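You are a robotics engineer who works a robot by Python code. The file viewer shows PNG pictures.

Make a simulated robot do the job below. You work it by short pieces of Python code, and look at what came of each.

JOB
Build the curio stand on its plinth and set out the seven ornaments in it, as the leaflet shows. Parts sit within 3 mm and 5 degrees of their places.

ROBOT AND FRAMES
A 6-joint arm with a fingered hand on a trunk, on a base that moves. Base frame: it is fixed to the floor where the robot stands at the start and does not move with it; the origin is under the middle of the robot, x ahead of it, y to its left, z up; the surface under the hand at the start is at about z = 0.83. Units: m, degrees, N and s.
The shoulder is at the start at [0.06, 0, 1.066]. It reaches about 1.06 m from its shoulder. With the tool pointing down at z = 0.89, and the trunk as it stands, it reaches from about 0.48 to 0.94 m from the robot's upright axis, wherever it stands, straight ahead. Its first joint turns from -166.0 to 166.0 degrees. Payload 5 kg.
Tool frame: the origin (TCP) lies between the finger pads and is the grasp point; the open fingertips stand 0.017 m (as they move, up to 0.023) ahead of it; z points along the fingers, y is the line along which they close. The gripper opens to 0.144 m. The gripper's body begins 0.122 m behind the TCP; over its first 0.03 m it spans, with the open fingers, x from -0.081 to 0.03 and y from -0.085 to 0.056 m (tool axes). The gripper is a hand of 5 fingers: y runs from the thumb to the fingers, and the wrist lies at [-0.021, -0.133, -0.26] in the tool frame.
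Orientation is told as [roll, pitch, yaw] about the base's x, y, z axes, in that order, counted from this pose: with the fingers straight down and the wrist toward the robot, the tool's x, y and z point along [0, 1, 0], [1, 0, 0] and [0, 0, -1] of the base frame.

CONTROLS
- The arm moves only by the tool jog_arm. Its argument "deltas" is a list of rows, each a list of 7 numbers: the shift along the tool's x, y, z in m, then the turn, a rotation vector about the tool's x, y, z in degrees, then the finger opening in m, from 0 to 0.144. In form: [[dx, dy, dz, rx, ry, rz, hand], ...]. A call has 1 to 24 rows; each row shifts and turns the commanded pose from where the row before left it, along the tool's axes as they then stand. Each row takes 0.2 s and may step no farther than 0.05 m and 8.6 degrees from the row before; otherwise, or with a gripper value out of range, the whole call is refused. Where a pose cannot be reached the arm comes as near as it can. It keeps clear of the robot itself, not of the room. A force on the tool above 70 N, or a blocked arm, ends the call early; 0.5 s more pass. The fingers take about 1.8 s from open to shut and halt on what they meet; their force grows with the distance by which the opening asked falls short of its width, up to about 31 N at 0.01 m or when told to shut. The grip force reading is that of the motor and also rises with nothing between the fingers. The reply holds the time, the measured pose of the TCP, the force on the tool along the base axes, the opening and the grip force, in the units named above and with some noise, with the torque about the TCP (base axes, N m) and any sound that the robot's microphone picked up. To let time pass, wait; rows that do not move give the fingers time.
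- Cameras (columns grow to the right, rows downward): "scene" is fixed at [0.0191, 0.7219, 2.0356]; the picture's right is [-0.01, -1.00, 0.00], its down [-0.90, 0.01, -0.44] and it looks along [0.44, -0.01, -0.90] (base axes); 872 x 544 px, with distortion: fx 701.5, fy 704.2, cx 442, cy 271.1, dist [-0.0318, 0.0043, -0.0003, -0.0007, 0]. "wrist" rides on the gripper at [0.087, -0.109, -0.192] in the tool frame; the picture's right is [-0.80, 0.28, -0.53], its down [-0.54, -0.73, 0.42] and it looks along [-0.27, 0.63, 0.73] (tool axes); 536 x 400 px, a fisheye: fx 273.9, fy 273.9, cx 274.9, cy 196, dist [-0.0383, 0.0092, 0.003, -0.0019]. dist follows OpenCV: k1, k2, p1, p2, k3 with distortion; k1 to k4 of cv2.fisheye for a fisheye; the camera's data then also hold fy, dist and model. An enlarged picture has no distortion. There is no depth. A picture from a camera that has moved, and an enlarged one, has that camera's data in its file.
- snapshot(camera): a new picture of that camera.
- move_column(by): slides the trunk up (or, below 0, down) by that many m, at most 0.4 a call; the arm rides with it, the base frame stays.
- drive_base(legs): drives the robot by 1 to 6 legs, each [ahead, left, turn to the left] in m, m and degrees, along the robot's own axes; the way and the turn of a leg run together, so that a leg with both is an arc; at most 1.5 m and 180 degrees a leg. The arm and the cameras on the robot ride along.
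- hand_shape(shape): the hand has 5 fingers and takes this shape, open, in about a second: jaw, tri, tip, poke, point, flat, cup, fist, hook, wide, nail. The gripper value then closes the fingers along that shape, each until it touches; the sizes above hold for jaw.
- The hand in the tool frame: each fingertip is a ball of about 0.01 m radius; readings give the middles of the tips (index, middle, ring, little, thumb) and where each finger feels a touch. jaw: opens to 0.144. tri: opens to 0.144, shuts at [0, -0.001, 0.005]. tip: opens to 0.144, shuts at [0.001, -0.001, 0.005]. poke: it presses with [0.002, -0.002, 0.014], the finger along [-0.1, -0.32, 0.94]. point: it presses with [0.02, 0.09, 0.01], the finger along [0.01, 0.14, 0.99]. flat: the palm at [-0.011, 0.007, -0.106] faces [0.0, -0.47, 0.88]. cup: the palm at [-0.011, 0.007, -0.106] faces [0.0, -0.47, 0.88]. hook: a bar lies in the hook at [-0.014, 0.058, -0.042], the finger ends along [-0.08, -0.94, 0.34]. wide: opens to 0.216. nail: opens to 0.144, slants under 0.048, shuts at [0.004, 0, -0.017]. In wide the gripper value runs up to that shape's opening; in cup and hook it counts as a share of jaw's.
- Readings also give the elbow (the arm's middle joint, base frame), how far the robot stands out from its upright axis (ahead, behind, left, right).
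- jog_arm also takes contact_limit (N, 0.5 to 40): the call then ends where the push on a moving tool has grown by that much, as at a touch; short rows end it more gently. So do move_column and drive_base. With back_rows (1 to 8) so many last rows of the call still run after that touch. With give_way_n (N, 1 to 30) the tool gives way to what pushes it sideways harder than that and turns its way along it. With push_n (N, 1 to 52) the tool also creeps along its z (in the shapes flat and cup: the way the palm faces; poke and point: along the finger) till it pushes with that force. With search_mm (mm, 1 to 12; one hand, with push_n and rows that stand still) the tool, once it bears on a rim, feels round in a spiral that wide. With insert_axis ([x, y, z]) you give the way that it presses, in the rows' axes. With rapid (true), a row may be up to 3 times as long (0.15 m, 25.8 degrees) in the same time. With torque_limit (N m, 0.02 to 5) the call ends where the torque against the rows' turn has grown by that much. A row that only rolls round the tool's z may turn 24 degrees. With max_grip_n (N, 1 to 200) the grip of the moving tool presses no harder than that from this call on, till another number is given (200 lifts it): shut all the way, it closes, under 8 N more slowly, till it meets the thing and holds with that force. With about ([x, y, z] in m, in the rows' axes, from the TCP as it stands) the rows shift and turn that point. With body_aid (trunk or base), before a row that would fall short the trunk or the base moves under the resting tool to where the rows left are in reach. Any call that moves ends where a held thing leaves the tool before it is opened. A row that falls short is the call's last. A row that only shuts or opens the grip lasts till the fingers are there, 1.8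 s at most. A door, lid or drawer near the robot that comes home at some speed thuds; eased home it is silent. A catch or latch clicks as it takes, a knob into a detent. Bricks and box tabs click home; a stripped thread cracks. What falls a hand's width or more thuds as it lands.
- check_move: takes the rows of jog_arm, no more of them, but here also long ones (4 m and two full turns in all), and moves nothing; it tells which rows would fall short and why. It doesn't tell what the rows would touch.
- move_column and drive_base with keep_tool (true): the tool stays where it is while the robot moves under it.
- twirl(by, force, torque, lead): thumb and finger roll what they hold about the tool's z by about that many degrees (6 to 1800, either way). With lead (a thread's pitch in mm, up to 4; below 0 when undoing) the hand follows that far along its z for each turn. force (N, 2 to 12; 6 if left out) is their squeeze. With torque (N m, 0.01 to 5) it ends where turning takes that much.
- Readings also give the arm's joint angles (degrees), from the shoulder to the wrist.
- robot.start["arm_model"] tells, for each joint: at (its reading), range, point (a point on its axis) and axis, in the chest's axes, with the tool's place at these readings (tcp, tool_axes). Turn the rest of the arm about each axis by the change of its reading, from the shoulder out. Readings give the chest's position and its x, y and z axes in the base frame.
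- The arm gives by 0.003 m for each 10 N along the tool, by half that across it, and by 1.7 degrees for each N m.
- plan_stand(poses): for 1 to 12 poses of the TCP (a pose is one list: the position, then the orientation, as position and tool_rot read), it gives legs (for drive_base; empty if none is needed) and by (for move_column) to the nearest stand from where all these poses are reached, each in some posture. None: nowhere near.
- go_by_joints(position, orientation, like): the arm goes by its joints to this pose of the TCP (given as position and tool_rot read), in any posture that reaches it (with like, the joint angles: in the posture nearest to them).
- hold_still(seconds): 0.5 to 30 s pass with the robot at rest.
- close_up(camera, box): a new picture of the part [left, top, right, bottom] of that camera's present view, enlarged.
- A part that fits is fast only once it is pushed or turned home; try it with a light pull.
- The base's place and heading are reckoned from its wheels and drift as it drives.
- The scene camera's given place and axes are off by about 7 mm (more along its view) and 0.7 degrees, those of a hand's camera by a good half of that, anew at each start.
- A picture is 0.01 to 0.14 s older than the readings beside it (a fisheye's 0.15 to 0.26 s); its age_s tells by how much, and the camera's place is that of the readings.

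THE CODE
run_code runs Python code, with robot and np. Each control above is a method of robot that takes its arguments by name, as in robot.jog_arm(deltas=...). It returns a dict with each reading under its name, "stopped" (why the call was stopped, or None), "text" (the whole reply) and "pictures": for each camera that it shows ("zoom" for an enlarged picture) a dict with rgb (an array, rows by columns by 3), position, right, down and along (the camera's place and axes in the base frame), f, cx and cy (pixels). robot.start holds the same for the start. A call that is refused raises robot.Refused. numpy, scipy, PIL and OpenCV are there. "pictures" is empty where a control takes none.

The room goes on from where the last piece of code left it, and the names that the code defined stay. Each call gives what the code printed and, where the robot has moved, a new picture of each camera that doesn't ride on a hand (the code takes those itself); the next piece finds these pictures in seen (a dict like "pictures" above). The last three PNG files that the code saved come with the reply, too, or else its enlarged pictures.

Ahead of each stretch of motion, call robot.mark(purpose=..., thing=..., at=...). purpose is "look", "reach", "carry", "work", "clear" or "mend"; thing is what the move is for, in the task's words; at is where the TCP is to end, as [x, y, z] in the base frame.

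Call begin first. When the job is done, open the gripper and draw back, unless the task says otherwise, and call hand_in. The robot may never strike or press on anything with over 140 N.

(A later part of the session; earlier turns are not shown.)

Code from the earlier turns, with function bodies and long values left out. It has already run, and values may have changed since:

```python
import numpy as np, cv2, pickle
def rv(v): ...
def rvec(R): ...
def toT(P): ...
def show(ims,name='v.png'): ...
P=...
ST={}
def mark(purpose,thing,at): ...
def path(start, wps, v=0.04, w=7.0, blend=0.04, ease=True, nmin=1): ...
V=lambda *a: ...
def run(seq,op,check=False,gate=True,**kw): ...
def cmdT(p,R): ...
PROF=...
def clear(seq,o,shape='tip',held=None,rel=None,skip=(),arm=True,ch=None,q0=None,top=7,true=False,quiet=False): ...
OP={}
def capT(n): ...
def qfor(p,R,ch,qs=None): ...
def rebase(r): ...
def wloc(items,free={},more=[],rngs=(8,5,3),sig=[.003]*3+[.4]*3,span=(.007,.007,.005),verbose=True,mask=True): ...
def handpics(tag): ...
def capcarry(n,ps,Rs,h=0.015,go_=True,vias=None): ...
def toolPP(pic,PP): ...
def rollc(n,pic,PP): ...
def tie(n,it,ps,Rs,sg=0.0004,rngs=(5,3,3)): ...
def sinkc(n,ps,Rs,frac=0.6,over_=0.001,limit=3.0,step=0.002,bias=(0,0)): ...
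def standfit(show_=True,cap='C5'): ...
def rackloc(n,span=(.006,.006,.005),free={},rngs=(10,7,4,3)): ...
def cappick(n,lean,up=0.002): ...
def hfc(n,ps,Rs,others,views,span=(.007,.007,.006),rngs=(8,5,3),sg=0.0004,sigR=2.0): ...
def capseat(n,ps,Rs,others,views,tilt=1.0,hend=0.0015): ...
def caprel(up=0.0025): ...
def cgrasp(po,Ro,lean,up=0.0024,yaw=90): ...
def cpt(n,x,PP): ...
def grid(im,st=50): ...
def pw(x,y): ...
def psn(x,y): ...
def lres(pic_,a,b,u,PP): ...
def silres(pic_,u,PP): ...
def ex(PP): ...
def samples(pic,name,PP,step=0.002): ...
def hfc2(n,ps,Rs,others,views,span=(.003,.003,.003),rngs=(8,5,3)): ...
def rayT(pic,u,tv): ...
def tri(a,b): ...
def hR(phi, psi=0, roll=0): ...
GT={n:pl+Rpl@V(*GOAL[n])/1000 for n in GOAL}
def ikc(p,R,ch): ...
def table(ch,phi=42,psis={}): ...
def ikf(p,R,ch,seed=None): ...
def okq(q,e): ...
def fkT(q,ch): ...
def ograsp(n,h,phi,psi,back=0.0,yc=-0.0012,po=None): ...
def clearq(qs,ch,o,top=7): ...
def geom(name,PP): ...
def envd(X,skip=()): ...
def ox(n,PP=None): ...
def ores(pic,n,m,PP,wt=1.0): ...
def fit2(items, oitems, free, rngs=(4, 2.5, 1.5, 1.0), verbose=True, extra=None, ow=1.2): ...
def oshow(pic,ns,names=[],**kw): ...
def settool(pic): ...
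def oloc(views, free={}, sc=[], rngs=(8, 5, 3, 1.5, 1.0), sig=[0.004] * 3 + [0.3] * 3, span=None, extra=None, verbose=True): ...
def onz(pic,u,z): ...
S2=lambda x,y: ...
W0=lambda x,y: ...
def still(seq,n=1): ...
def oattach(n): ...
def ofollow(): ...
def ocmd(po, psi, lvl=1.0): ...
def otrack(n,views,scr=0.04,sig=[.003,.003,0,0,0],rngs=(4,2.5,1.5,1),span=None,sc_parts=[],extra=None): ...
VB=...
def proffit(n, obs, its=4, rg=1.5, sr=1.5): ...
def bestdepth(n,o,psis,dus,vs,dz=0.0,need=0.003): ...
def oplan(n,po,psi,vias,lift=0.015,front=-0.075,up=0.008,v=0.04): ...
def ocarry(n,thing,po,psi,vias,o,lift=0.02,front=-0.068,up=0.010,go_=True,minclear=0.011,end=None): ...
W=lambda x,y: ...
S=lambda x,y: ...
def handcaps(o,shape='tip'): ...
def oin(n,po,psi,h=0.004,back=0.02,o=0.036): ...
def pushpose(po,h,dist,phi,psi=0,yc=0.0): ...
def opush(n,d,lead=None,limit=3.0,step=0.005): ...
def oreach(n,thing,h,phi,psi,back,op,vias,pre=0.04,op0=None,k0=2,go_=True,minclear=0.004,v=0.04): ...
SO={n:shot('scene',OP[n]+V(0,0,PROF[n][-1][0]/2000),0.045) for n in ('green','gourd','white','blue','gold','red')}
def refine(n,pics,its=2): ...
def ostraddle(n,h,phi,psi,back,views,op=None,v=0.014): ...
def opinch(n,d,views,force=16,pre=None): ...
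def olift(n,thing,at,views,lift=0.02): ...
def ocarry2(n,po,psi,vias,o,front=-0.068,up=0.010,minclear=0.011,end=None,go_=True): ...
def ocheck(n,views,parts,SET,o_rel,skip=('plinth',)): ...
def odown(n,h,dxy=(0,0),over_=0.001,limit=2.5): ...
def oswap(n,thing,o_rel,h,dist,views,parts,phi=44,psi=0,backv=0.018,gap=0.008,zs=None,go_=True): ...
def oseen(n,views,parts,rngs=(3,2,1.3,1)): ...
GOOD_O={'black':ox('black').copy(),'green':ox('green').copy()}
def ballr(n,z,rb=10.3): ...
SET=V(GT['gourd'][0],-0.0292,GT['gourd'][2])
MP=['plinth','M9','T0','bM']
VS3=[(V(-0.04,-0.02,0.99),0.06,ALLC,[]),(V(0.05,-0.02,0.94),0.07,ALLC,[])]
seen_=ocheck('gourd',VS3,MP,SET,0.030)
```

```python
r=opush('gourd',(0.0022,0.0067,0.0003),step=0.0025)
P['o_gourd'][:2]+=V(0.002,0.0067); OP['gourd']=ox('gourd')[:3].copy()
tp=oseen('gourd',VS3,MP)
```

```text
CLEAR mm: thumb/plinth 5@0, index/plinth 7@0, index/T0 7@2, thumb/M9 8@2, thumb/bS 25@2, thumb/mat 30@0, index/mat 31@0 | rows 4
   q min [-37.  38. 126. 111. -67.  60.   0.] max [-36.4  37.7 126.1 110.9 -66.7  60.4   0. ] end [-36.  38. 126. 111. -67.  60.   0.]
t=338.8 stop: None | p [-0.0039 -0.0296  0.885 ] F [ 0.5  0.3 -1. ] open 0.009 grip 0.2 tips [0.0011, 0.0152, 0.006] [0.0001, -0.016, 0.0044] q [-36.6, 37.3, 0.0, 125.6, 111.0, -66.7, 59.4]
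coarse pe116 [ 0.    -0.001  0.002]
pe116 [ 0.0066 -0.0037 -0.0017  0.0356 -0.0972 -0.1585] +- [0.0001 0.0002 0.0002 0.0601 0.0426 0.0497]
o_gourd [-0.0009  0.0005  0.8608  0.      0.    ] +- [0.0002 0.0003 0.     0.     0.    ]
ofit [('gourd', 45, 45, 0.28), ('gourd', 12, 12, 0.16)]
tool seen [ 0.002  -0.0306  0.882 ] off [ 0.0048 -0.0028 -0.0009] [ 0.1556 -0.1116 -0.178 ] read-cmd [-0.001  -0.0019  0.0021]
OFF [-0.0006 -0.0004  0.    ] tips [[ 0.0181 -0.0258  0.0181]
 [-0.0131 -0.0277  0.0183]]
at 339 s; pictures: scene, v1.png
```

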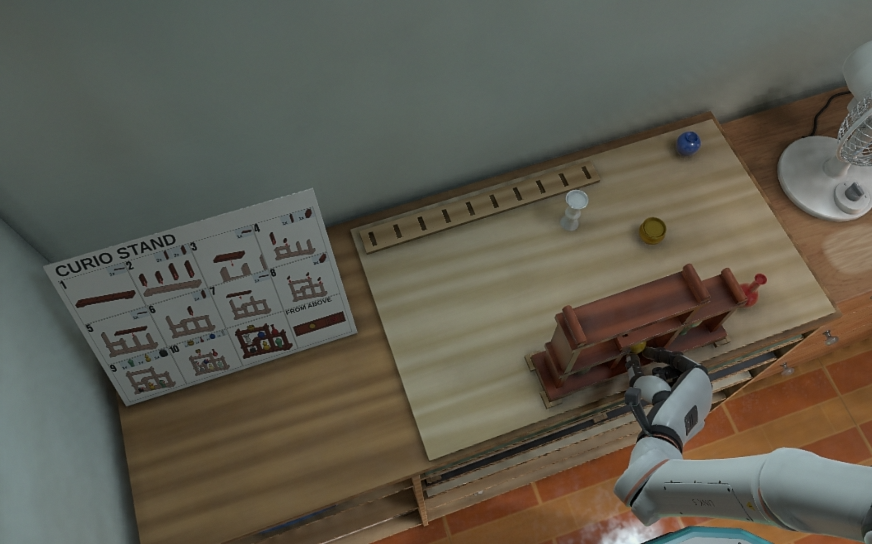

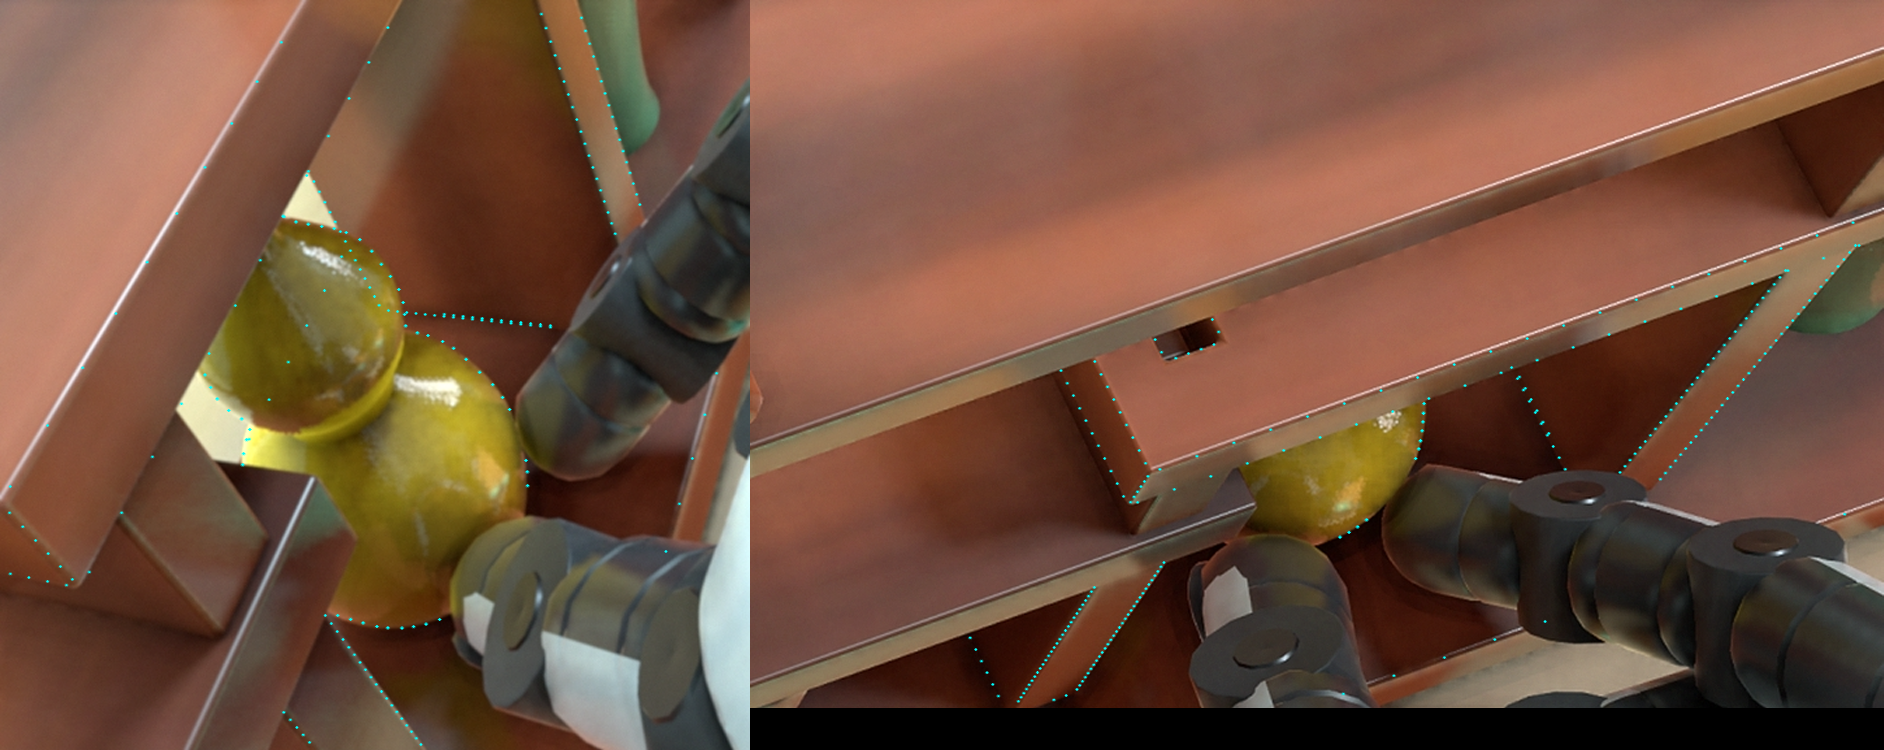

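```python
GOOD_O['gourd']=ox('gourd').copy()
z=robot.close_up(camera='scene',box=[150,300,370,400])['pictures']['zoom']
from PIL import Image
Image.fromarray(z['rgb']).save('leaf.png')
def virt(n,h,phi,psi,po,o,skip=(),arm=False,top=3,quiet=True):
    g,Rg=ograsp(n,h,phi,psi,po=po); gc,Rc=cmdT(g,Rg)
    L,Q=clear([(gc,Rc)],o,skip=(n,)+tuple(skip),arm=arm,quiet=quiet,top=top); return L
def fmt(L,k=2): return ' '.join('%s/%s %.1f'%(l[0][0],l[0][1],l[1][0]*1000) for l in L[:k])
for phi in (34,38,42):
    for h in (0.024,0.029,0.033):
        print('pick',phi,h,fmt(virt('blue',h,phi,5,OP['blue'],0.07)))
for phi,h in ((34,0.029),(38,0.027)):
  for psi in (0,-10,-20,-30,-40):
    res=[]
    for du in (0,-0.01,-0.02):
        for v in np.arange(0.001,-0.036,-0.002):
            L=virt('blue',h,phi,psi,GT['blue']*V(1,0,1)+V(du,v,0),0.056)
            if L[0][1][0]>=0.0035: res.append((du,round(v,3),fmt(L,1))); break
    print(phi,h,psi,res)
```

```text
pick 34 0.024 ring/mat 5.3 thumb/mat 11.7
pick 34 0.029 ring/mat 10.3 thumb/mat 16.7
pick 34 0.033 ring/mat 14.3 thumb/mat 20.7
pick 38 0.024 ring/mat 11.4 thumb/mat 11.8
pick 38 0.029 ring/mat 16.4 thumb/mat 16.8
pick 38 0.033 ring/mat 20.4 thumb/mat 20.8
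pick 42 0.024 thumb/mat 12.0 index/mat 13.2
pick 42 0.029 thumb/mat 17.0 index/mat 18.2
pick 42 0.033 thumb/mat 21.0 index/mat 22.2
34 0.029 0 [(-0.01, np.float64(-0.029), 'index/M1 4.0'), (-0.02, np.float64(-0.013), 'index/M1 3.7')]
34 0.029 -10 [(0, np.float64(-0.033), 'index/M1 5.1'), (-0.01, np.float64(-0.019), 'index/M1 4.2'), (-0.02, np.float64(-0.007), 'thumb/bL 3.9')]
34 0.029 -20 [(0, np.float64(-0.025), 'index/M1 4.8'), (-0.01, np.float64(-0.019), 'thumb/bL 4.6'), (-0.02, np.float64(-0.019), 'thumb/bL 4.5')]
34 0.029 -30 [(0, np.float64(-0.031), 'thumb/bL 4.7'), (-0.01, np.float64(-0.031), 'thumb/bL 4.7'), (-0.02, np.float64(-0.031), 'thumb/bL 4.6')]
34 0.029 -40 []
38 0.027 0 [(-0.01, np.float64(-0.029), 'index/M1 3.8'), (-0.02, np.float64(-0.015), 'index/M1 3.9')]
38 0.027 -10 [(0, np.float64(-0.033), 'index/M1 5.1'), (-0.01, np.float64(-0.019), 'index/M1 3.9'), (-0.02, np.float64(-0.011), 'thumb/bL 4.5')]
38 0.027 -20 [(0, np.float64(-0.025), 'index/M1 4.8'), (-0.01, np.float64(-0.021), 'thumb/bL 3.9'), (-0.02, np.float64(-0.021), 'thumb/bL 3.8')]
38 0.027 -30 [(0, np.float64(-0.033), 'thumb/bL 4.2'), (-0.01, np.float64(-0.033), 'thumb/bL 4.1'), (-0.02, np.float64(-0.033), 'thumb/bL 4.1')]
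38 0.027 -40 []
at 339 s; pictures: leaf.png
```

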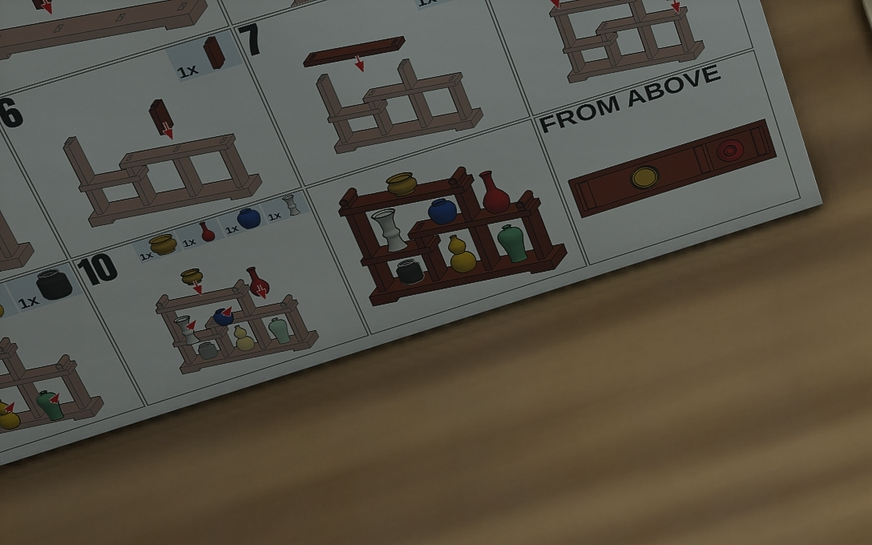

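```python
for phi,h in ((36,0.028),):
  for psi in (-8,-12,-16):
    res=[]
    for du in (-0.008,-0.010,-0.012,-0.014):
        for v in np.arange(0.001,-0.036,-0.001):
            L=virt('blue',h,phi,psi,GT['blue']*V(1,0,1)+V(du,v,0),0.056)
            if L[0][1][0]>=0.0035: res.append((du,round(float(v),3),fmt(L,1))); break
    print(phi,h,psi,res)
def armchk(n,h,phi,psi,o,po=None,q0=None):
    g,Rg=ograsp(n,h,phi,psi,po=po); gc,Rc=cmdT(g,Rg)
    L,Q=clear([(gc,Rc)],o,skip=(n,),quiet=True,q0=np.array([-10,50,90,90,-40,20.]) if q0 is None else q0)
    print(n,h,phi,psi,fmt(L,3),np.round(Q[-1],0))
for psi in (-10,0,6,12): armchk('blue',0.028,36,psi,0.07)
for phi in (30,36,42):
    for psi in (-15,0,15,30,45): armchk('white',0.054,phi,psi,0.05)
for phi in (52,62,72):
    for psi in (-30,0,30,45): armchk('gold',0.018,phi,psi,0.07)
```

```text
36 0.028 -8 [(-0.008, -0.024, 'index/M1 3.9'), (-0.01, -0.021, 'index/M1 3.9'), (-0.012, -0.018, 'index/M1 4.0'), (-0.014, -0.014, 'index/M1 3.6')]
36 0.028 -12 [(-0.008, -0.019, 'index/M1 3.6'), (-0.01, -0.016, 'index/M1 3.8'), (-0.012, -0.012, 'index/M1 3.6'), (-0.014, -0.011, 'thumb/bL 4.2')]
36 0.028 -16 [(-0.008, -0.015, 'thumb/bL 3.9'), (-0.01, -0.015, 'thumb/bL 3.9'), (-0.012, -0.015, 'thumb/bL 3.9'), (-0.014, -0.015, 'thumb/bL 3.9')]
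blue 0.028 36 -10 arm/C7 8.4 arm/bL 8.8 ring/mat 12.4 [  2.  78.  47. 109. -50.  11.   0.]
blue 0.028 36 0 arm/C7 -0.6 ring/mat 12.4 arm/bM 14.0 [  5.  73.  57.  91. -38.  16.   0.]
blue 0.028 36 6 arm/C7 4.0 ring/mat 12.4 arm/bM 12.9 [  8.  71.  60.  78. -31.  21.   0.]
blue 0.028 36 12 ring/mat 12.4 thumb/mat 15.8 arm/C7 16.4 [ 10.  70.  62.  63. -25.  28.   0.]
white 0.054 30 -15 arm/bL -65.7 arm/T8 -60.6 arm/C2 -59.4 [-24.  75.  53. 127. -81.  36.   0.]
white 0.054 30 0 arm/bL -64.5 arm/T8 -36.1 wrist/T8 -25.9 [-21.  64.  73. 104. -63.  41.   0.]
white 0.054 30 15 arm/bL -57.2 arm/bM -40.2 wrist/bM -37.9 [-16.  59.  85.  76. -51.  50.   0.]
white 0.054 30 30 arm/bL -56.1 arm/bM -40.2 wrist/bM -39.5 [ -9.  56.  91.  43. -42.  64.   0.]
white 0.054 30 45 arm/bM -40.3 wrist/bM -36.5 arm/bL -36.2 [ -2.  57.  90.   6. -38.  83.   0.]
white 0.054 36 -15 arm/C2 -61.9 arm/bL -55.4 arm/T8 -42.9 [-24.  74.  51. 133. -80.  27.   0.]
white 0.054 36 0 arm/bL -60.7 arm/T8 -31.4 arm/C2 -25.4 [-21.  63.  72. 111. -61.  29.   0.]
white 0.054 36 15 arm/bL -62.8 wrist/bL -23.5 arm/bM -15.6 [-16.  57.  84.  84. -46.  36.   0.]
white 0.054 36 30 arm/bL -63.9 arm/C5 -31.9 arm/M1 -27.3 [-10.  55.  89.  50. -35.  49.   0.]
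white 0.054 36 45 arm/bL -45.7 arm/M1 -39.1 arm/C5 -38.4 [ -3.  55.  89.   9. -30.  73.   0.]
white 0.054 42 -15 arm/C2 -49.4 arm/bL -33.3 arm/T8 -20.5 [-23.  74.  47. 139. -82.  18.   0.]
white 0.054 42 0 arm/bL -49.0 arm/C2 -27.3 arm/T8 -22.7 [-20.  63.  68. 119. -61.  17.   0.]
white 0.054 42 15 arm/bL -63.2 wrist/bL -42.0 arm/bM 7.8 [-16.  57.  81.  95. -44.  20.   0.]
white 0.054 42 30 arm/bL -62.6 wrist/bL -46.4 arm/C5 -22.7 [-10.  54.  87.  63. -30.  31.   0.]
white 0.054 42 45 arm/bL -56.9 arm/C5 -49.5 arm/M1 -49.1 [ -4.  53.  87.  16. -21.  59.   0.]
gold 0.018 52 -30 arm/bL -27.9 thumb/mat 6.3 index/mat 7.3 [-14.  66.  61. 149. -84.  20.   0.]
gold 0.018 52 0 arm/bL -63.8 wrist/bL -44.9 wrist/M1 -33.6 [ -9.  52.  90. 110. -50.  14.   0.]
gold 0.018 52 30 wrist/C7 -34.4 wrist/bM -25.3 wrist/T4 -12.4 [  1.  47. 101.  48. -26.  32.   0.]
gold 0.018 52 45 wrist/C7 -13.3 wrist/bM -12.8 arm/C7 -10.2 [  8.  48. 100.   0. -21.  61.   0.]
gold 0.018 62 -30 arm/bL 4.5 thumb/mat 6.6 index/mat 7.4 [-12.  69.  53. 160. -89.   7.   0.]
gold 0.018 62 0 arm/bL -37.1 arm/C5 -28.0 wrist/bL -27.4 [ -9.  53.  83. 128. -53.  -9.   0.]
gold 0.018 62 30 arm/bL -21.4 arm/C5 -16.0 wrist/bL -11.2 [ -1.  47.  95.  86. -23. -11.   0.]
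gold 0.018 62 45 wrist/C7 -8.0 wrist/bM 6.6 thumb/mat 6.8 [  5.  47.  96.  42. -11.  11.   0.]
gold 0.018 72 -30 thumb/mat 7.0 index/mat 7.5 arm/C5 22.8 [ -10.   75.   37.  164. -102.   -3.   66.]
gold 0.018 72 0 arm/C5 -2.9 arm/bL 4.0 thumb/mat 7.1 [ -8.  57.  72. 145. -62. -26.   0.]
gold 0.018 72 30 arm/C5 -30.6 arm/bL -23.1 wrist/C5 -20.4 [ -3.  49.  88. 120. -31. -46.   0.]
gold 0.018 72 45 arm/bL 7.0 thumb/mat 7.1 arm/C5 7.3 [  2.  47.  90. 110. -16. -58.   0.]
at 339 s; pictures: none, as the robot has not moved
```

```python
r=ST['r']; print(toT(r['elbow']),toT(r['chest position']),r['trunk travel left (down, up)'],r['joint angles'])
print([(j['range']) for j in robot.start['arm_model']['joints']] if 'joints' in robot.start['arm_model'] else robot.start['arm_model'])
for phi in (34,40,46):
    q=np.array([-3,55,89,9,-30,73.])
    for psi in (50,60,70,80,90,100):
        g,Rg=ograsp('white',0.054,phi,psi); gc,Rc=cmdT(g,Rg)
        L,Q=clear([(gc,Rc)],0.05,skip=('white',),quiet=True,q0=q); q=Q[-1,:6]; print('white',phi,psi,fmt(L,3),np.round(Q[-1],0))
for phi in (42,50,58):
    q=np.array([8,48,100,0,-21,61.])
    for psi in (50,60,70,80,90):
        g,Rg=ograsp('gold',0.018,phi,psi); gc,Rc=cmdT(g,Rg)
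        L,Q=clear([(gc,Rc)],0.07,skip=('gold',),quiet=True,q0=q); q=Q[-1,:6]; print('gold',phi,psi,fmt(L,4),np.round(Q[-1],0))
for psi in (12,16,20,25,30,36): armchk('blue',0.028,36,psi,0.07,q0=np.array([10,70,62,63,-25,28.]))
```

```text
[-0.0412 -0.3648  1.4247] [ 0.1058 -0.6216  1.1657] [-0.575, 0.015] [-36.6, 37.3, 0.0, 125.6, 111.0, -66.7, 59.4]
{'at': [-47.36, -11.14, 0.0, 116.45, -50.4, 61.83, 46.22], 'range': [[-164.0, 164.0], [-84.0, 118.0], [0.0, 0.0], [2.0, 147.0], [-164.0, 164.0], [-164.0, 164.0], [-172.0, 172.0]], 'point': [[0.0597, -0.0009, -0.1714], [0.0597, -0.0011, 0.0003], [0.0458, -0.0163, 0.1044], [0.0393, -0.0235, 0.3549], [0.1321, 0.0773, 0.3581], [0.3144, 0.2753, 0.2847], [0.3565, 0.2754, 0.2288]], 'axis': [[0.0003, 0.001, -1.0], [-0.7356, 0.6774, 0.0005], [0.0, 0.0, 0.0], [-0.7356, 0.6774, 0.0005], [0.6534, 0.7098, -0.2631], [-0.1983, 0.5999, -0.7751], [0.6019, 0.001, -0.7986]], 'slides': [False, False, False, False, False, False, False], 'tcp': [0.4477, 0.2969, 0.0245], 'tool_axes': [[-0.0002, 1.0, 0.0011], [1.0, 0.0002, 0.0001], [0.0001, 0.0011, -1.0]]}
white 34 50 arm/bM -23.7 arm/bL -21.1 wrist/bM -17.9 [ -0.  56.  88.  -6. -32.  86.   0.]
white 34 60 arm/C7 -38.2 wrist/C7 -28.4 arm/bM -21.0 [  4.  59.  83. -33. -34. 105.   0.]
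white 34 70 arm/C7 -10.9 arm/bM -2.3 wrist/C7 2.9 [  7.  63.  74. -55. -40. 122.   0.]
white 34 80 arm/C7 21.7 palm/gold 27.0 arm/bM 29.1 [  9.  68.  63. -72. -48. 138.   0.]
white 34 90 ring/mat 34.9 palm/gold 38.1 [ 11.  77.  46. -84. -59. 153.   0.]
white 34 100 ring/rack 33.6 ring/mat 34.9 arm/C7 38.8 [ 12.  92.  17. -90. -75. 168.  38.]
white 40 50 arm/bL -32.2 arm/C5 -25.3 arm/M1 -24.4 [ -2.  54.  87.  -5. -24.  77.   0.]
white 40 60 arm/C7 -12.5 wrist/C7 -2.8 arm/bM 3.8 [  2.  57.  82. -38. -26. 102.   0.]
white 40 70 arm/C7 3.0 wrist/C7 12.9 arm/bM 15.9 [  5.  60.  75. -62. -33. 123.   0.]
white 40 80 arm/C7 30.4 ring/gold 39.4 [  8.  66.  64. -79. -42. 138.   0.]
white 40 90  [ 10.  73.  49. -89. -54. 151.   0.]
white 40 100  [ 11.  89.  18. -96. -72. 169.  17.]
white 46 50 arm/bL -41.1 arm/C5 -37.5 arm/M1 -29.3 [ -3.  53.  85.   3. -15.  63.   0.]
white 46 60 arm/bL -2.8 arm/C5 0.3 arm/M1 8.7 [  1.  55.  81. -44. -18. 102.   0.]
white 46 70 arm/C7 20.6 wrist/C7 30.4 arm/bL 33.5 [  4.  58.  75. -72. -26. 126.   0.]
white 46 80  [  6.  63.  65. -87. -37. 140.   0.]
white 46 90  [  8.  70.  52. -96. -49. 151.   0.]
white 46 100  [   9.   83.   27. -101.  -66.  164.    0.]
gold 42 50 arm/bM 5.2 arm/C7 6.0 thumb/mat 6.0 index/mat 7.1 [ 12.  51. 100. -20. -36.  87.   0.]
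gold 42 60 thumb/mat 6.0 index/mat 7.1 wrist/red 9.8 ring/mat 11.3 [ 16.  54.  94. -43. -38. 102.   0.]
gold 42 70 thumb/mat 6.0 index/mat 7.1 ring/mat 11.2 wrist/red 23.1 [ 19.  57.  86. -62. -44. 115.   0.]
gold 42 80 thumb/mat 6.0 index/mat 7.1 ring/mat 11.2 middle/mat 24.9 [ 21.  62.  76. -76. -51. 127.   0.]
gold 42 90 thumb/mat 6.0 index/mat 7.2 ring/mat 11.2 arm/fan 15.9 [ 22.  68.  64. -86. -62. 138.   0.]
gold 50 50 arm/C7 -0.1 wrist/bM 0.8 wrist/C7 2.0 thumb/mat 6.3 [ 10.  49.  99. -18. -24.  77.   0.]
gold 50 60 thumb/mat 6.3 index/mat 7.2 ring/mat 23.4 wrist/bM 28.7 [ 14.  51.  94. -47. -28.  97.   0.]
gold 50 70 thumb/mat 6.3 index/mat 7.2 ring/mat 23.3 middle/mat 31.4 [ 16.  54.  88. -68. -34. 113.   0.]
gold 50 80 thumb/mat 6.3 index/mat 7.2 ring/mat 23.3 middle/mat 31.4 [ 18.  58.  79. -82. -43. 125.   0.]
gold 50 90 thumb/mat 6.3 index/mat 7.2 ring/mat 23.2 arm/fan 27.4 [ 20.  64.  68. -92. -53. 134.   0.]
gold 58 50 wrist/C7 -3.7 wrist/bM 2.8 thumb/mat 6.6 arm/C7 7.1 [  8.  47.  97.  -8. -13.  59.   0.]
gold 58 60 thumb/mat 6.6 index/mat 7.2 wrist/C7 21.2 wrist/bM 23.1 [ 11.  49.  93. -52. -17.  94.   0.]
gold 58 70 thumb/mat 6.6 index/mat 7.2 ring/mat 35.1 middle/mat 37.4 [ 14.  52.  88. -76. -24. 114.   0.]
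gold 58 80 thumb/mat 6.6 index/mat 7.2 ring/mat 35.0 middle/mat 37.4 [ 16.  55.  81. -90. -34. 124.   0.]
gold 58 90 thumb/mat 6.6 index/mat 7.3 ring/mat 35.0 middle/mat 37.4 [ 17.  59.  72. -98. -45. 131.   0.]
blue 0.028 36 12 ring/mat 12.4 thumb/mat 15.8 arm/C7 16.4 [ 10.  70.  62.  63. -25.  28.   0.]
blue 0.028 36 16 ring/mat 12.4 thumb/mat 15.8 index/mat 17.1 [ 11.  70.  63.  51. -22.  35.   0.]
blue 0.028 36 20 ring/mat 12.4 thumb/mat 15.8 index/mat 17.1 [ 13.  70.  63.  37. -19.  45.   0.]
blue 0.028 36 25 ring/mat 12.3 thumb/mat 15.8 index/mat 17.1 [ 15.  70.  62.  14. -16.  62.   0.]
blue 0.028 36 30 ring/mat 12.3 thumb/mat 15.8 index/mat 17.1 [ 17.  71.  60. -12. -15.  84.   0.]
blue 0.028 36 36 ring/mat 12.3 thumb/mat 15.8 index/mat 17.1 [ 19.  73.  56. -42. -17. 110.   0.]
at 339 s; pictures: none, as the robot has not moved
```

```python
p,R=ST['pose']
vias=[((p[0]-0.002,-0.082,p[2]+0.010),0.0),((-0.03,-0.095,1.10),0.1),((-0.01,-0.03,1.16),0.25),((0.09,0.10,1.15),0.5),((0.27,0.26,1.02),0.9)]
def oreach2(n,thing,h,phi,psi,back,op,vias,pre=0.04,k0=3,go_=True,minclear=0.004,v=0.045,w=7.5):
    g,Rg=ograsp(n,h,phi,psi,back); gc,Rc=cmdT(g,Rg); p,R=ST['pose']
    wps=[(V(*x),rv(rvec(Rc@R.T)*f)@R) for x,f in vias]+[(gc-Rc@V(0,0,pre),Rc)]
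    for v in (v,0.047,0.049):
        seq=still(path(ST['pose'],wps,v=v,w=w,blend=0.04))
        if len(seq)<=24: break
    op0=ST['op']; print('rows',len(seq),v)
    clear(seq[:k0+1],op0); L,Q=clear(seq[k0:],op); clear([(gc,Rc)],op,q0=Q[-1,:6])
    print('max dq',np.abs(np.diff(Q[:,:6],axis=0)).max(0).round(1))
    if not go_:
        if len(seq)<=24: run(seq,op,check=True)
        return seq
    assert L[0][1][0]>minclear and len(seq)<=24
    mark('reach',thing,g); run(seq,[op0]*k0+[op]*(len(seq)-k0)); return g,Rg
seq=oreach2('blue','blue jar',0.028,36,18,0.0,0.072,vias,k0=4,go_=False)
```

```text
rows 24 0.047
CLEAR mm: thumb/plinth 9@0, index/plinth 10@0, thumb/gourd 10@0, index/gourd 12@0, index/T0 18@0, thumb/M9 18@0, thumb/bS 33@0 | rows 5
   q min [-44.  13. 128. 111. -73.  46.   0.] max [-37.5  36.5 136.5 126.7 -67.   62.8   0. ] end [-44.  13. 136. 127. -73.  46.   0.]
CLEAR mm: thumb/blue 27@18, index/blue 29@18, ring/mat 36@18, index/C5 39@4, thumb/mat 39@18 | rows 20
   q min [-45.  -2.  73.  36. -78.  10.   0.] max [ 13.7  62.6 136.5 134.3 -22.8  48.8   0. ] end [ 14.  63.  73.  36. -23.  49.   0.]
CLEAR mm: thumb/blue 11@0, ring/mat 12@0, index/blue 14@0, thumb/mat 16@0, middle/blue 16@0, index/mat 17@0, palm/mat 26@0 | rows 1
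   q min [ 12.  70.  63.  44. -20.  40.   0.] max [ 12.2  69.6  63.   44.2 -20.4  39.8   0. ] end [ 12.  70.  63.  44. -20.  40.   0.]
max dq [3.2 3.5 3.4 4.8 3.6 3.5]
24 every row is in reach
fingertips at the last pose, as now bent (base frame): [[0.858, 0.18, 0.889], [0.793, 0.156, 0.921], [0.772, 0.146, 0.91], [0.757, 0.137, 0.901], [0.838, 0.204, 0.89]]
at 339 s; pictures: scene
```

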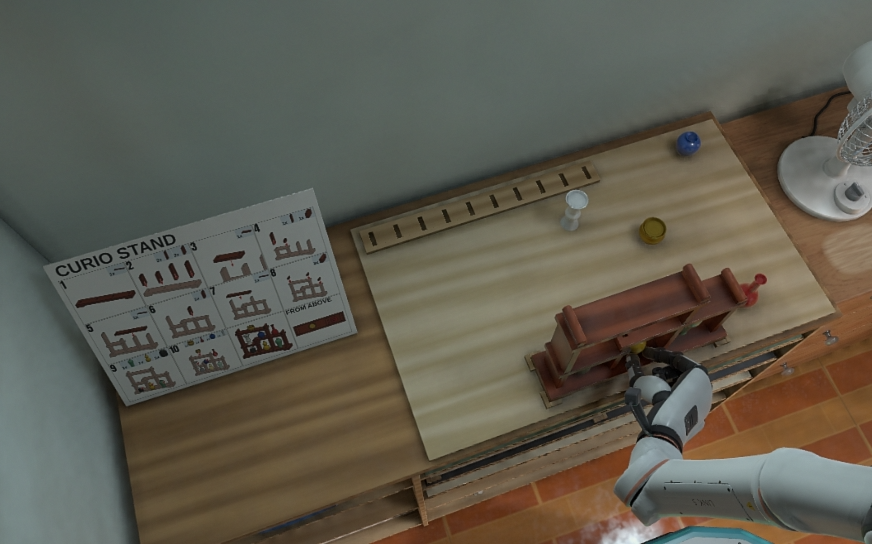

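```python
g,Rg=oreach2('blue','blue jar',0.028,36,18,0.0,0.072,vias,k0=4)
n='blue'
it=oloc([(OP[n]+V(0,0,0.024),0.042,[],[n])]+VB[1:],span=(.008,.008,.006))
show([oshow(it[0][0],[n],gain=1.4,scale=1.1),oshow(it[1][0],[n],['matk','rack'],gain=1.4,scale=1.1),oshow(it[2][0],[n],['matk','rack'],gain=1.4,scale=1.1)],'v1.png')
```

```text
rows 24 0.047
CLEAR mm: thumb/plinth 9@0, index/plinth 10@0, thumb/gourd 10@0, index/gourd 12@0, index/T0 18@0, thumb/M9 18@0, thumb/bS 33@0 | rows 5
   q min [-44.  13. 128. 111. -73.  46.   0.] max [-37.5  36.5 136.5 126.7 -67.   62.8   0. ] end [-44.  13. 136. 127. -73.  46.   0.]
CLEAR mm: thumb/blue 27@18, index/blue 29@18, ring/mat 36@18, index/C5 39@4, thumb/mat 39@18 | rows 20
   q min [-45.  -2.  73.  36. -78.  10.   0.] max [ 13.7  62.6 136.5 134.3 -22.8  48.8   0. ] end [ 14.  63.  73.  36. -23.  49.   0.]
CLEAR mm: thumb/blue 11@0, ring/mat 12@0, index/blue 14@0, thumb/mat 16@0, middle/blue 16@0, index/mat 17@0, palm/mat 26@0 | rows 1
   q min [ 12.  70.  63.  44. -20.  40.   0.] max [ 12.2  69.6  63.   44.2 -20.4  39.8   0. ] end [ 12.  70.  63.  44. -20.  40.   0.]
max dq [3.2 3.5 3.4 4.8 3.6 3.5]
t=344.5 stop: None | p [0.3117 0.3225 0.8926] F [ 0.6  0.6 -0.2] open 0.0697 grip 0.1 tips [0.0003, 0.0464, 0.0065] [0.0, -0.047, 0.0031] q [13.2, 62.4, 0.0, 73.1, 37.5, -22.6, 47.4]
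coarse pe117 [0.003 0.004 0.   ]
pe117 [ 0.0113 -0.0018 -0.001   0.0055  0.0242 -0.196 ] +- [0.0008 0.0007 0.0006 0.1506 0.103  0.1055]
ofit [('blue', 106, 106, 0.24)]
tool seen [0.3202 0.3227 0.8902] off [ 0.0082  0.0011 -0.0012] [ 0.1911 -0.0194 -0.3341] read-cmd [-0.0003  0.0008  0.0012]
at 345 s; pictures: scene, v1.png
```

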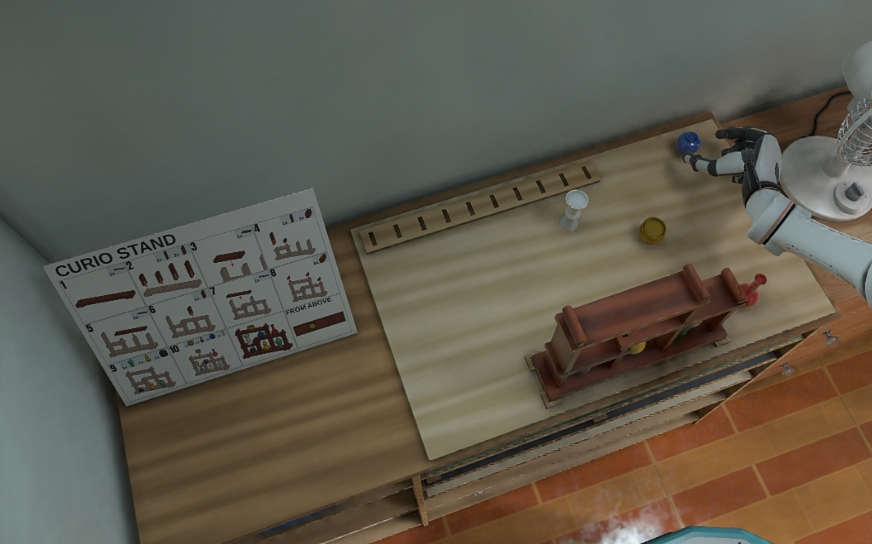

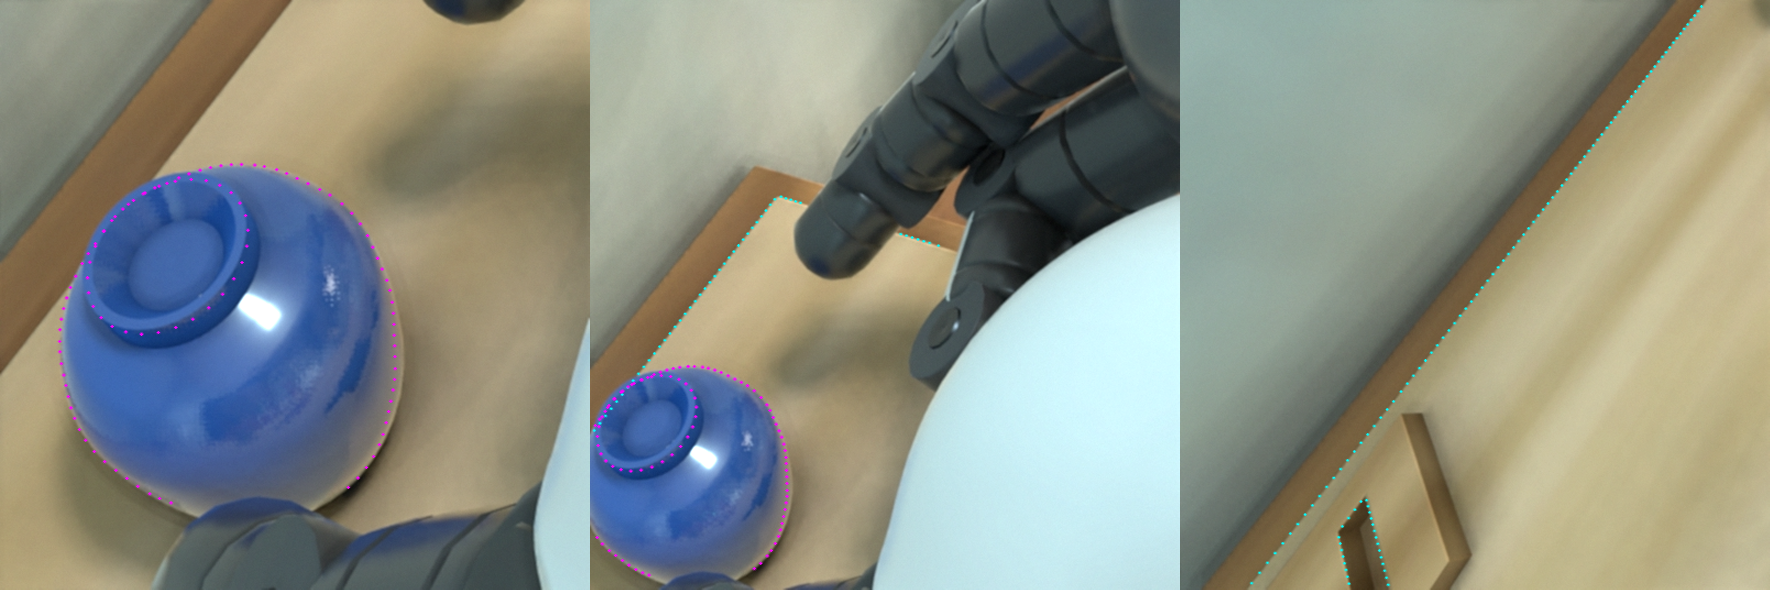

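```python
wp=it[0][0]
refine('blue',[SO['blue'],wp]); print(PROF['blue'],ox('blue'))
show([oshow(wp,['blue'],gain=1.4,scale=1.3),oshow(SO['blue'],['blue'],gain=1.4,scale=1.3)],'v1.png')
```

```text
blue [(0.0, 14.56), (9.58, 20.35), (21.88, 23.42), (30.19, 23.94), (38.29, 20.85), (43.01, 12.51), (49.49, 12.1)] 0.2535765138759717
blue [(0.0, 14.64), (9.65, 20.57), (21.8, 23.52), (30.34, 23.9), (38.27, 20.69), (43.01, 12.51), (49.7, 12.1)] 0.08248788935154243
blue [0.3041 0.3541 0.8365 0.     0.    ]
[(np.float64(0.0), np.float64(14.64)), (np.float64(9.65), np.float64(20.57)), (np.float64(21.8), np.float64(23.52)), (np.float64(30.34), np.float64(23.9)), (np.float64(38.27), np.float64(20.69)), (np.float64(43.01), np.float64(12.51)), (np.float64(49.7), np.float64(12.1))] [0.3041 0.3541 0.8365 0.     0.    ]
at 345 s; pictures: v1.png
```

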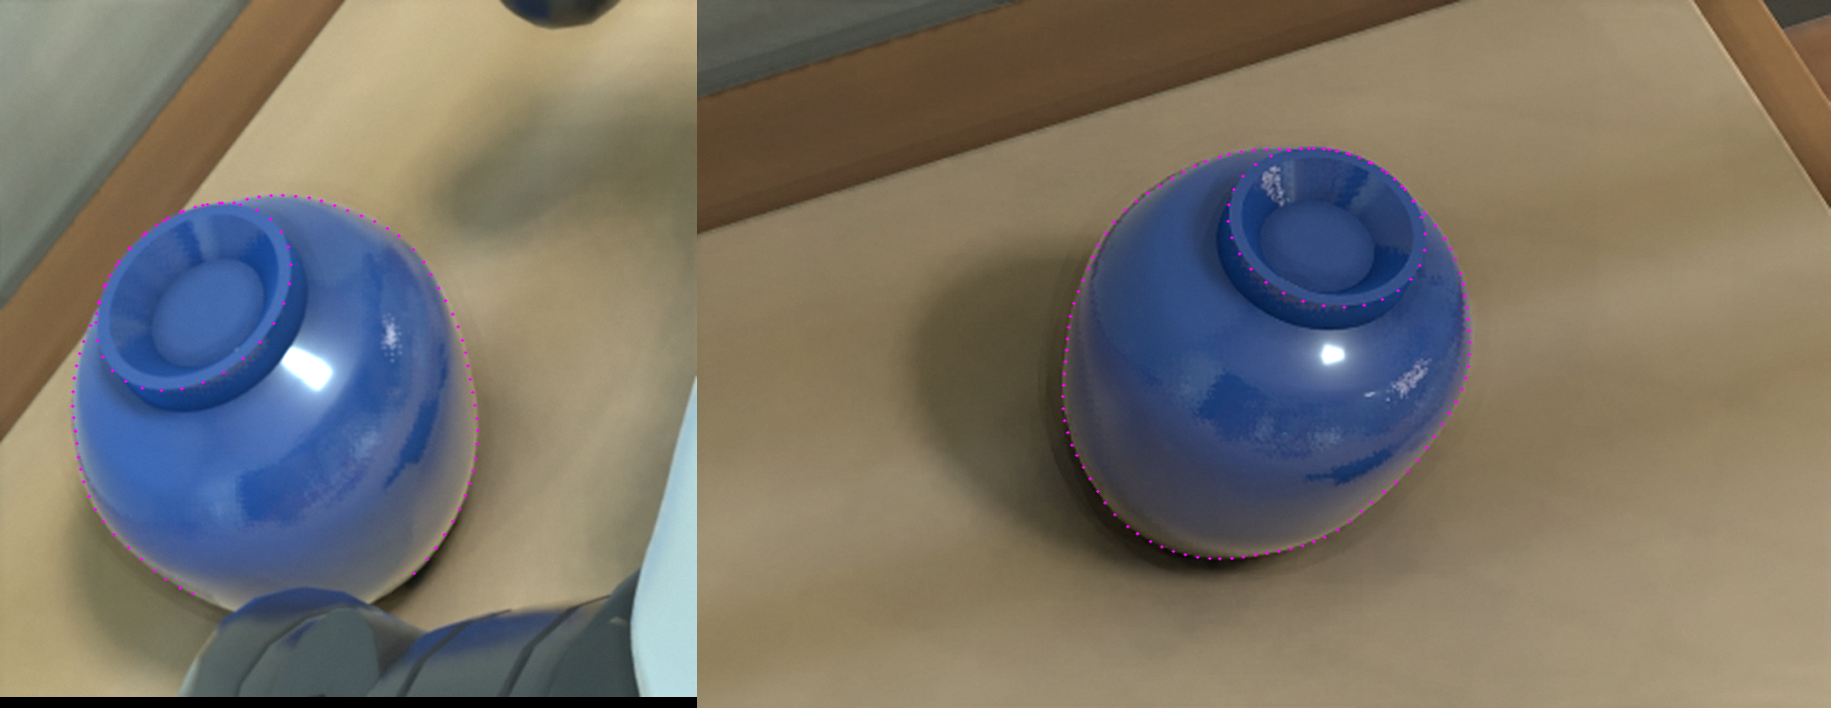

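```python
g,Rg=ostraddle('blue',0.0265,36,18,0.0,VB[1:],op=0.068)
```

```text
CLEAR mm: thumb/blue 9@4, ring/mat 11@4, index/blue 12@4, thumb/mat 14@4, index/mat 16@4, middle/blue 16@4, palm/mat 24@4 | rows 6
   q min [ 12.  64.  64.  36. -22.  41.   0.] max [ 13.7  69.4  71.8  43.  -20.8  48.1   0. ] end [ 12.  69.  64.  43. -21.  41.   0.]
t=346.0 stop: None | p [0.2987 0.3486 0.8662] F [-0.   0.5  0.5] open 0.0687 grip 0.1 tips [-0.0005, 0.0443, 0.0053] [0.0005, -0.0453, 0.0038] q [11.6, 68.7, 0.0, 64.5, 44.8, -21.3, 40.2]
pe118 [ 0.0094 -0.0027 -0.0035 -0.1491 -0.1287 -0.0841] +- [0.0009 0.0005 0.0005 0.1346 0.132  0.1242]
ofit [('blue', 112, 112, 0.11)]
tool seen [0.3048 0.3483 0.8638] off [ 0.0062 -0.0002 -0.0028] [ 0.0913  0.1517 -0.4227] read-cmd [ 0.0002  0.0001 -0.0004]
tips [[ 0.0416  0.0117  0.0236]
 [-0.0435 -0.0165  0.0256]] corr [0.002  0.0013 0.0016]
at 346 s; pictures: scene, v1.png
```

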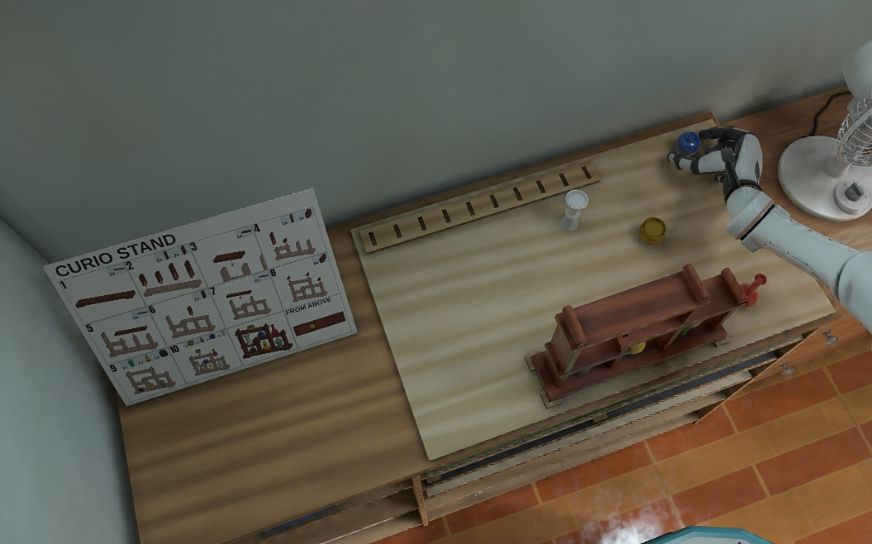

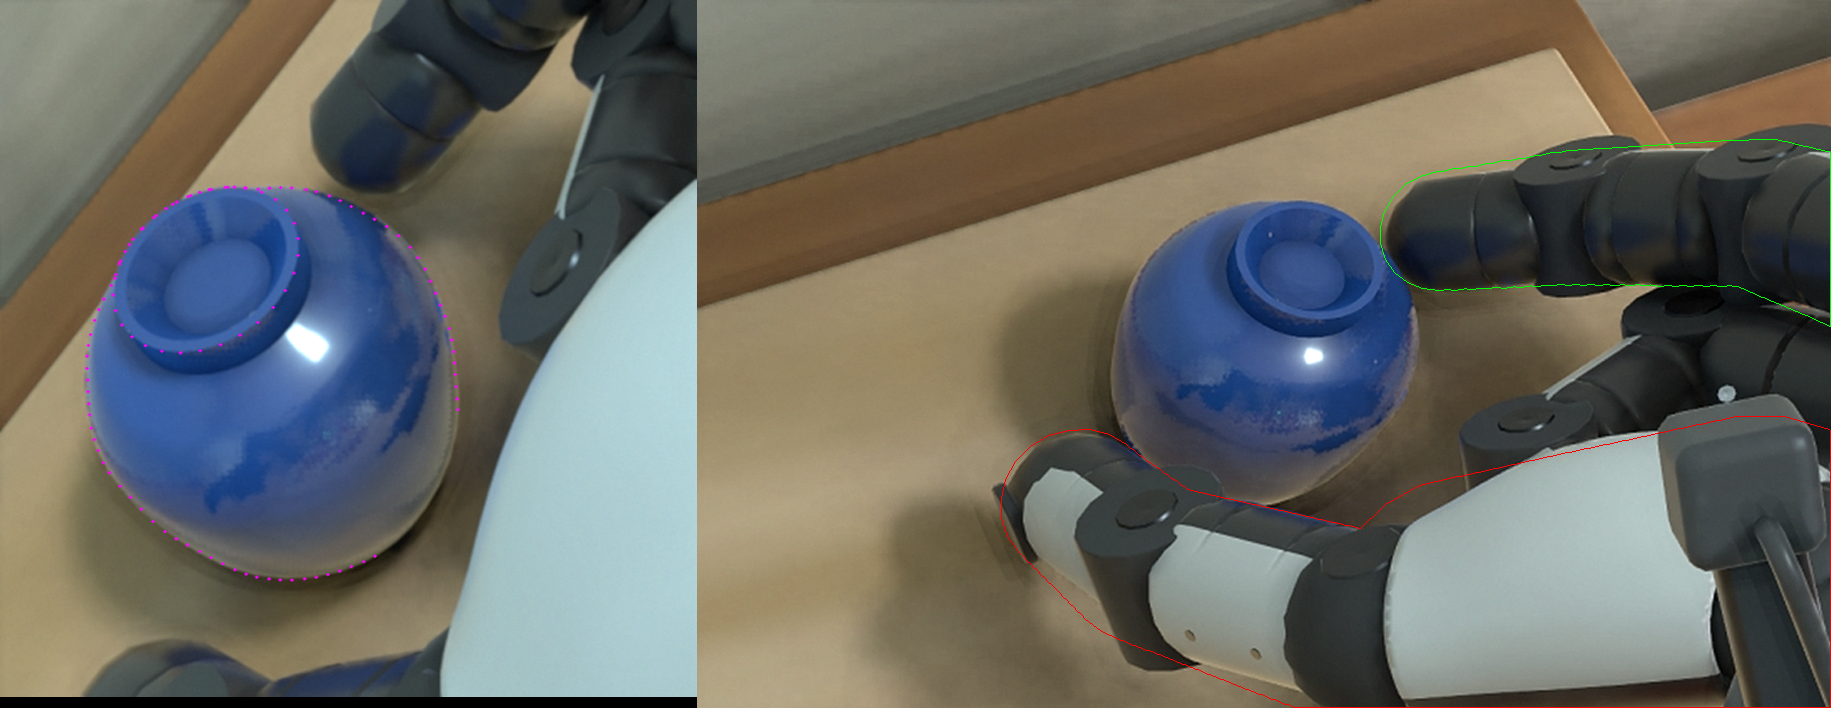

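```python
it,s1=opinch('blue',(0.0012,0.0019,0.0015),VB[1:],force=16,pre=0.060)
print(ST['r']['opening'],ST['r']['gripper_force'])
bestdepth('blue',0.055,(-10,-14,-18),(-0.008,-0.010,-0.012),np.arange(0.0,-0.030,-0.001),need=0.0038)
```

```text
t=348.1 stop: None | p [0.2992 0.3523 0.8692] F [ 0.1 -0.3  0.3] open 0.0433 grip 15.7 tips [-0.0013, 0.0293, 0.0061] [-0.0001, -0.0319, 0.0043] q [11.6, 69.0, 0.0, 63.8, 45.6, -20.9, 39.1]
   > mean force: [-0.22, 0.22, -0.46]
   > touch: [[-0.0001, 0.0245, 0.0037], -, -, -, [0.0022, -0.0243, 0.0037]]
pe119 [ 0.0114 -0.0027 -0.0018  0.0141  0.115  -0.1326] +- [0.0009 0.0006 0.0006 0.1589 0.134  0.1246]
o_blue [ 0.3032  0.353   0.8365 -0.2106  0.5807] +- [0.0005 0.0004 0.0003 0.5168 0.552 ]
ofit [('blue', 77, 77, 0.09), ('blue', 85, 85, 0.09)]
tool seen [0.306  0.3506 0.8656] off [ 0.0062  0.0001 -0.0025] [ 0.1413  0.173  -0.4241] read-cmd [-0.0005  0.0018  0.0011]
rel [-0.0218 -0.0018  0.0196] tips [[ 0.0294  0.0106  0.0244]
 [-0.0286 -0.0089  0.0266]]
0.0433 15.7
-10 [(-0.008, np.float64(-0.025), np.str_('index'), 'M1', np.float64(4.1)), (-0.01, np.float64(-0.022), np.str_('index'), 'M1', np.float64(4.3)), (-0.012, np.float64(-0.018000000000000002), np.str_('index'), 'M1', np.float64(4.0))]
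-14 [(-0.008, np.float64(-0.021), np.str_('index'), 'M1', np.float64(4.2)), (-0.01, np.float64(-0.017), np.str_('index'), 'M1', np.float64(4.1)), (-0.012, np.float64(-0.013000000000000001), np.str_('index'), 'M1', np.float64(4.1))]
-18 [(-0.008, np.float64(-0.017), np.str_('thumb'), 'bL', np.float64(4.2)), (-0.01, np.float64(-0.017), np.str_('thumb'), 'bL', np.float64(4.2)), (-0.012, np.float64(-0.017), np.str_('thumb'), 'bL', np.float64(4.2))]
at 348 s; pictures: scene, v1.png
```

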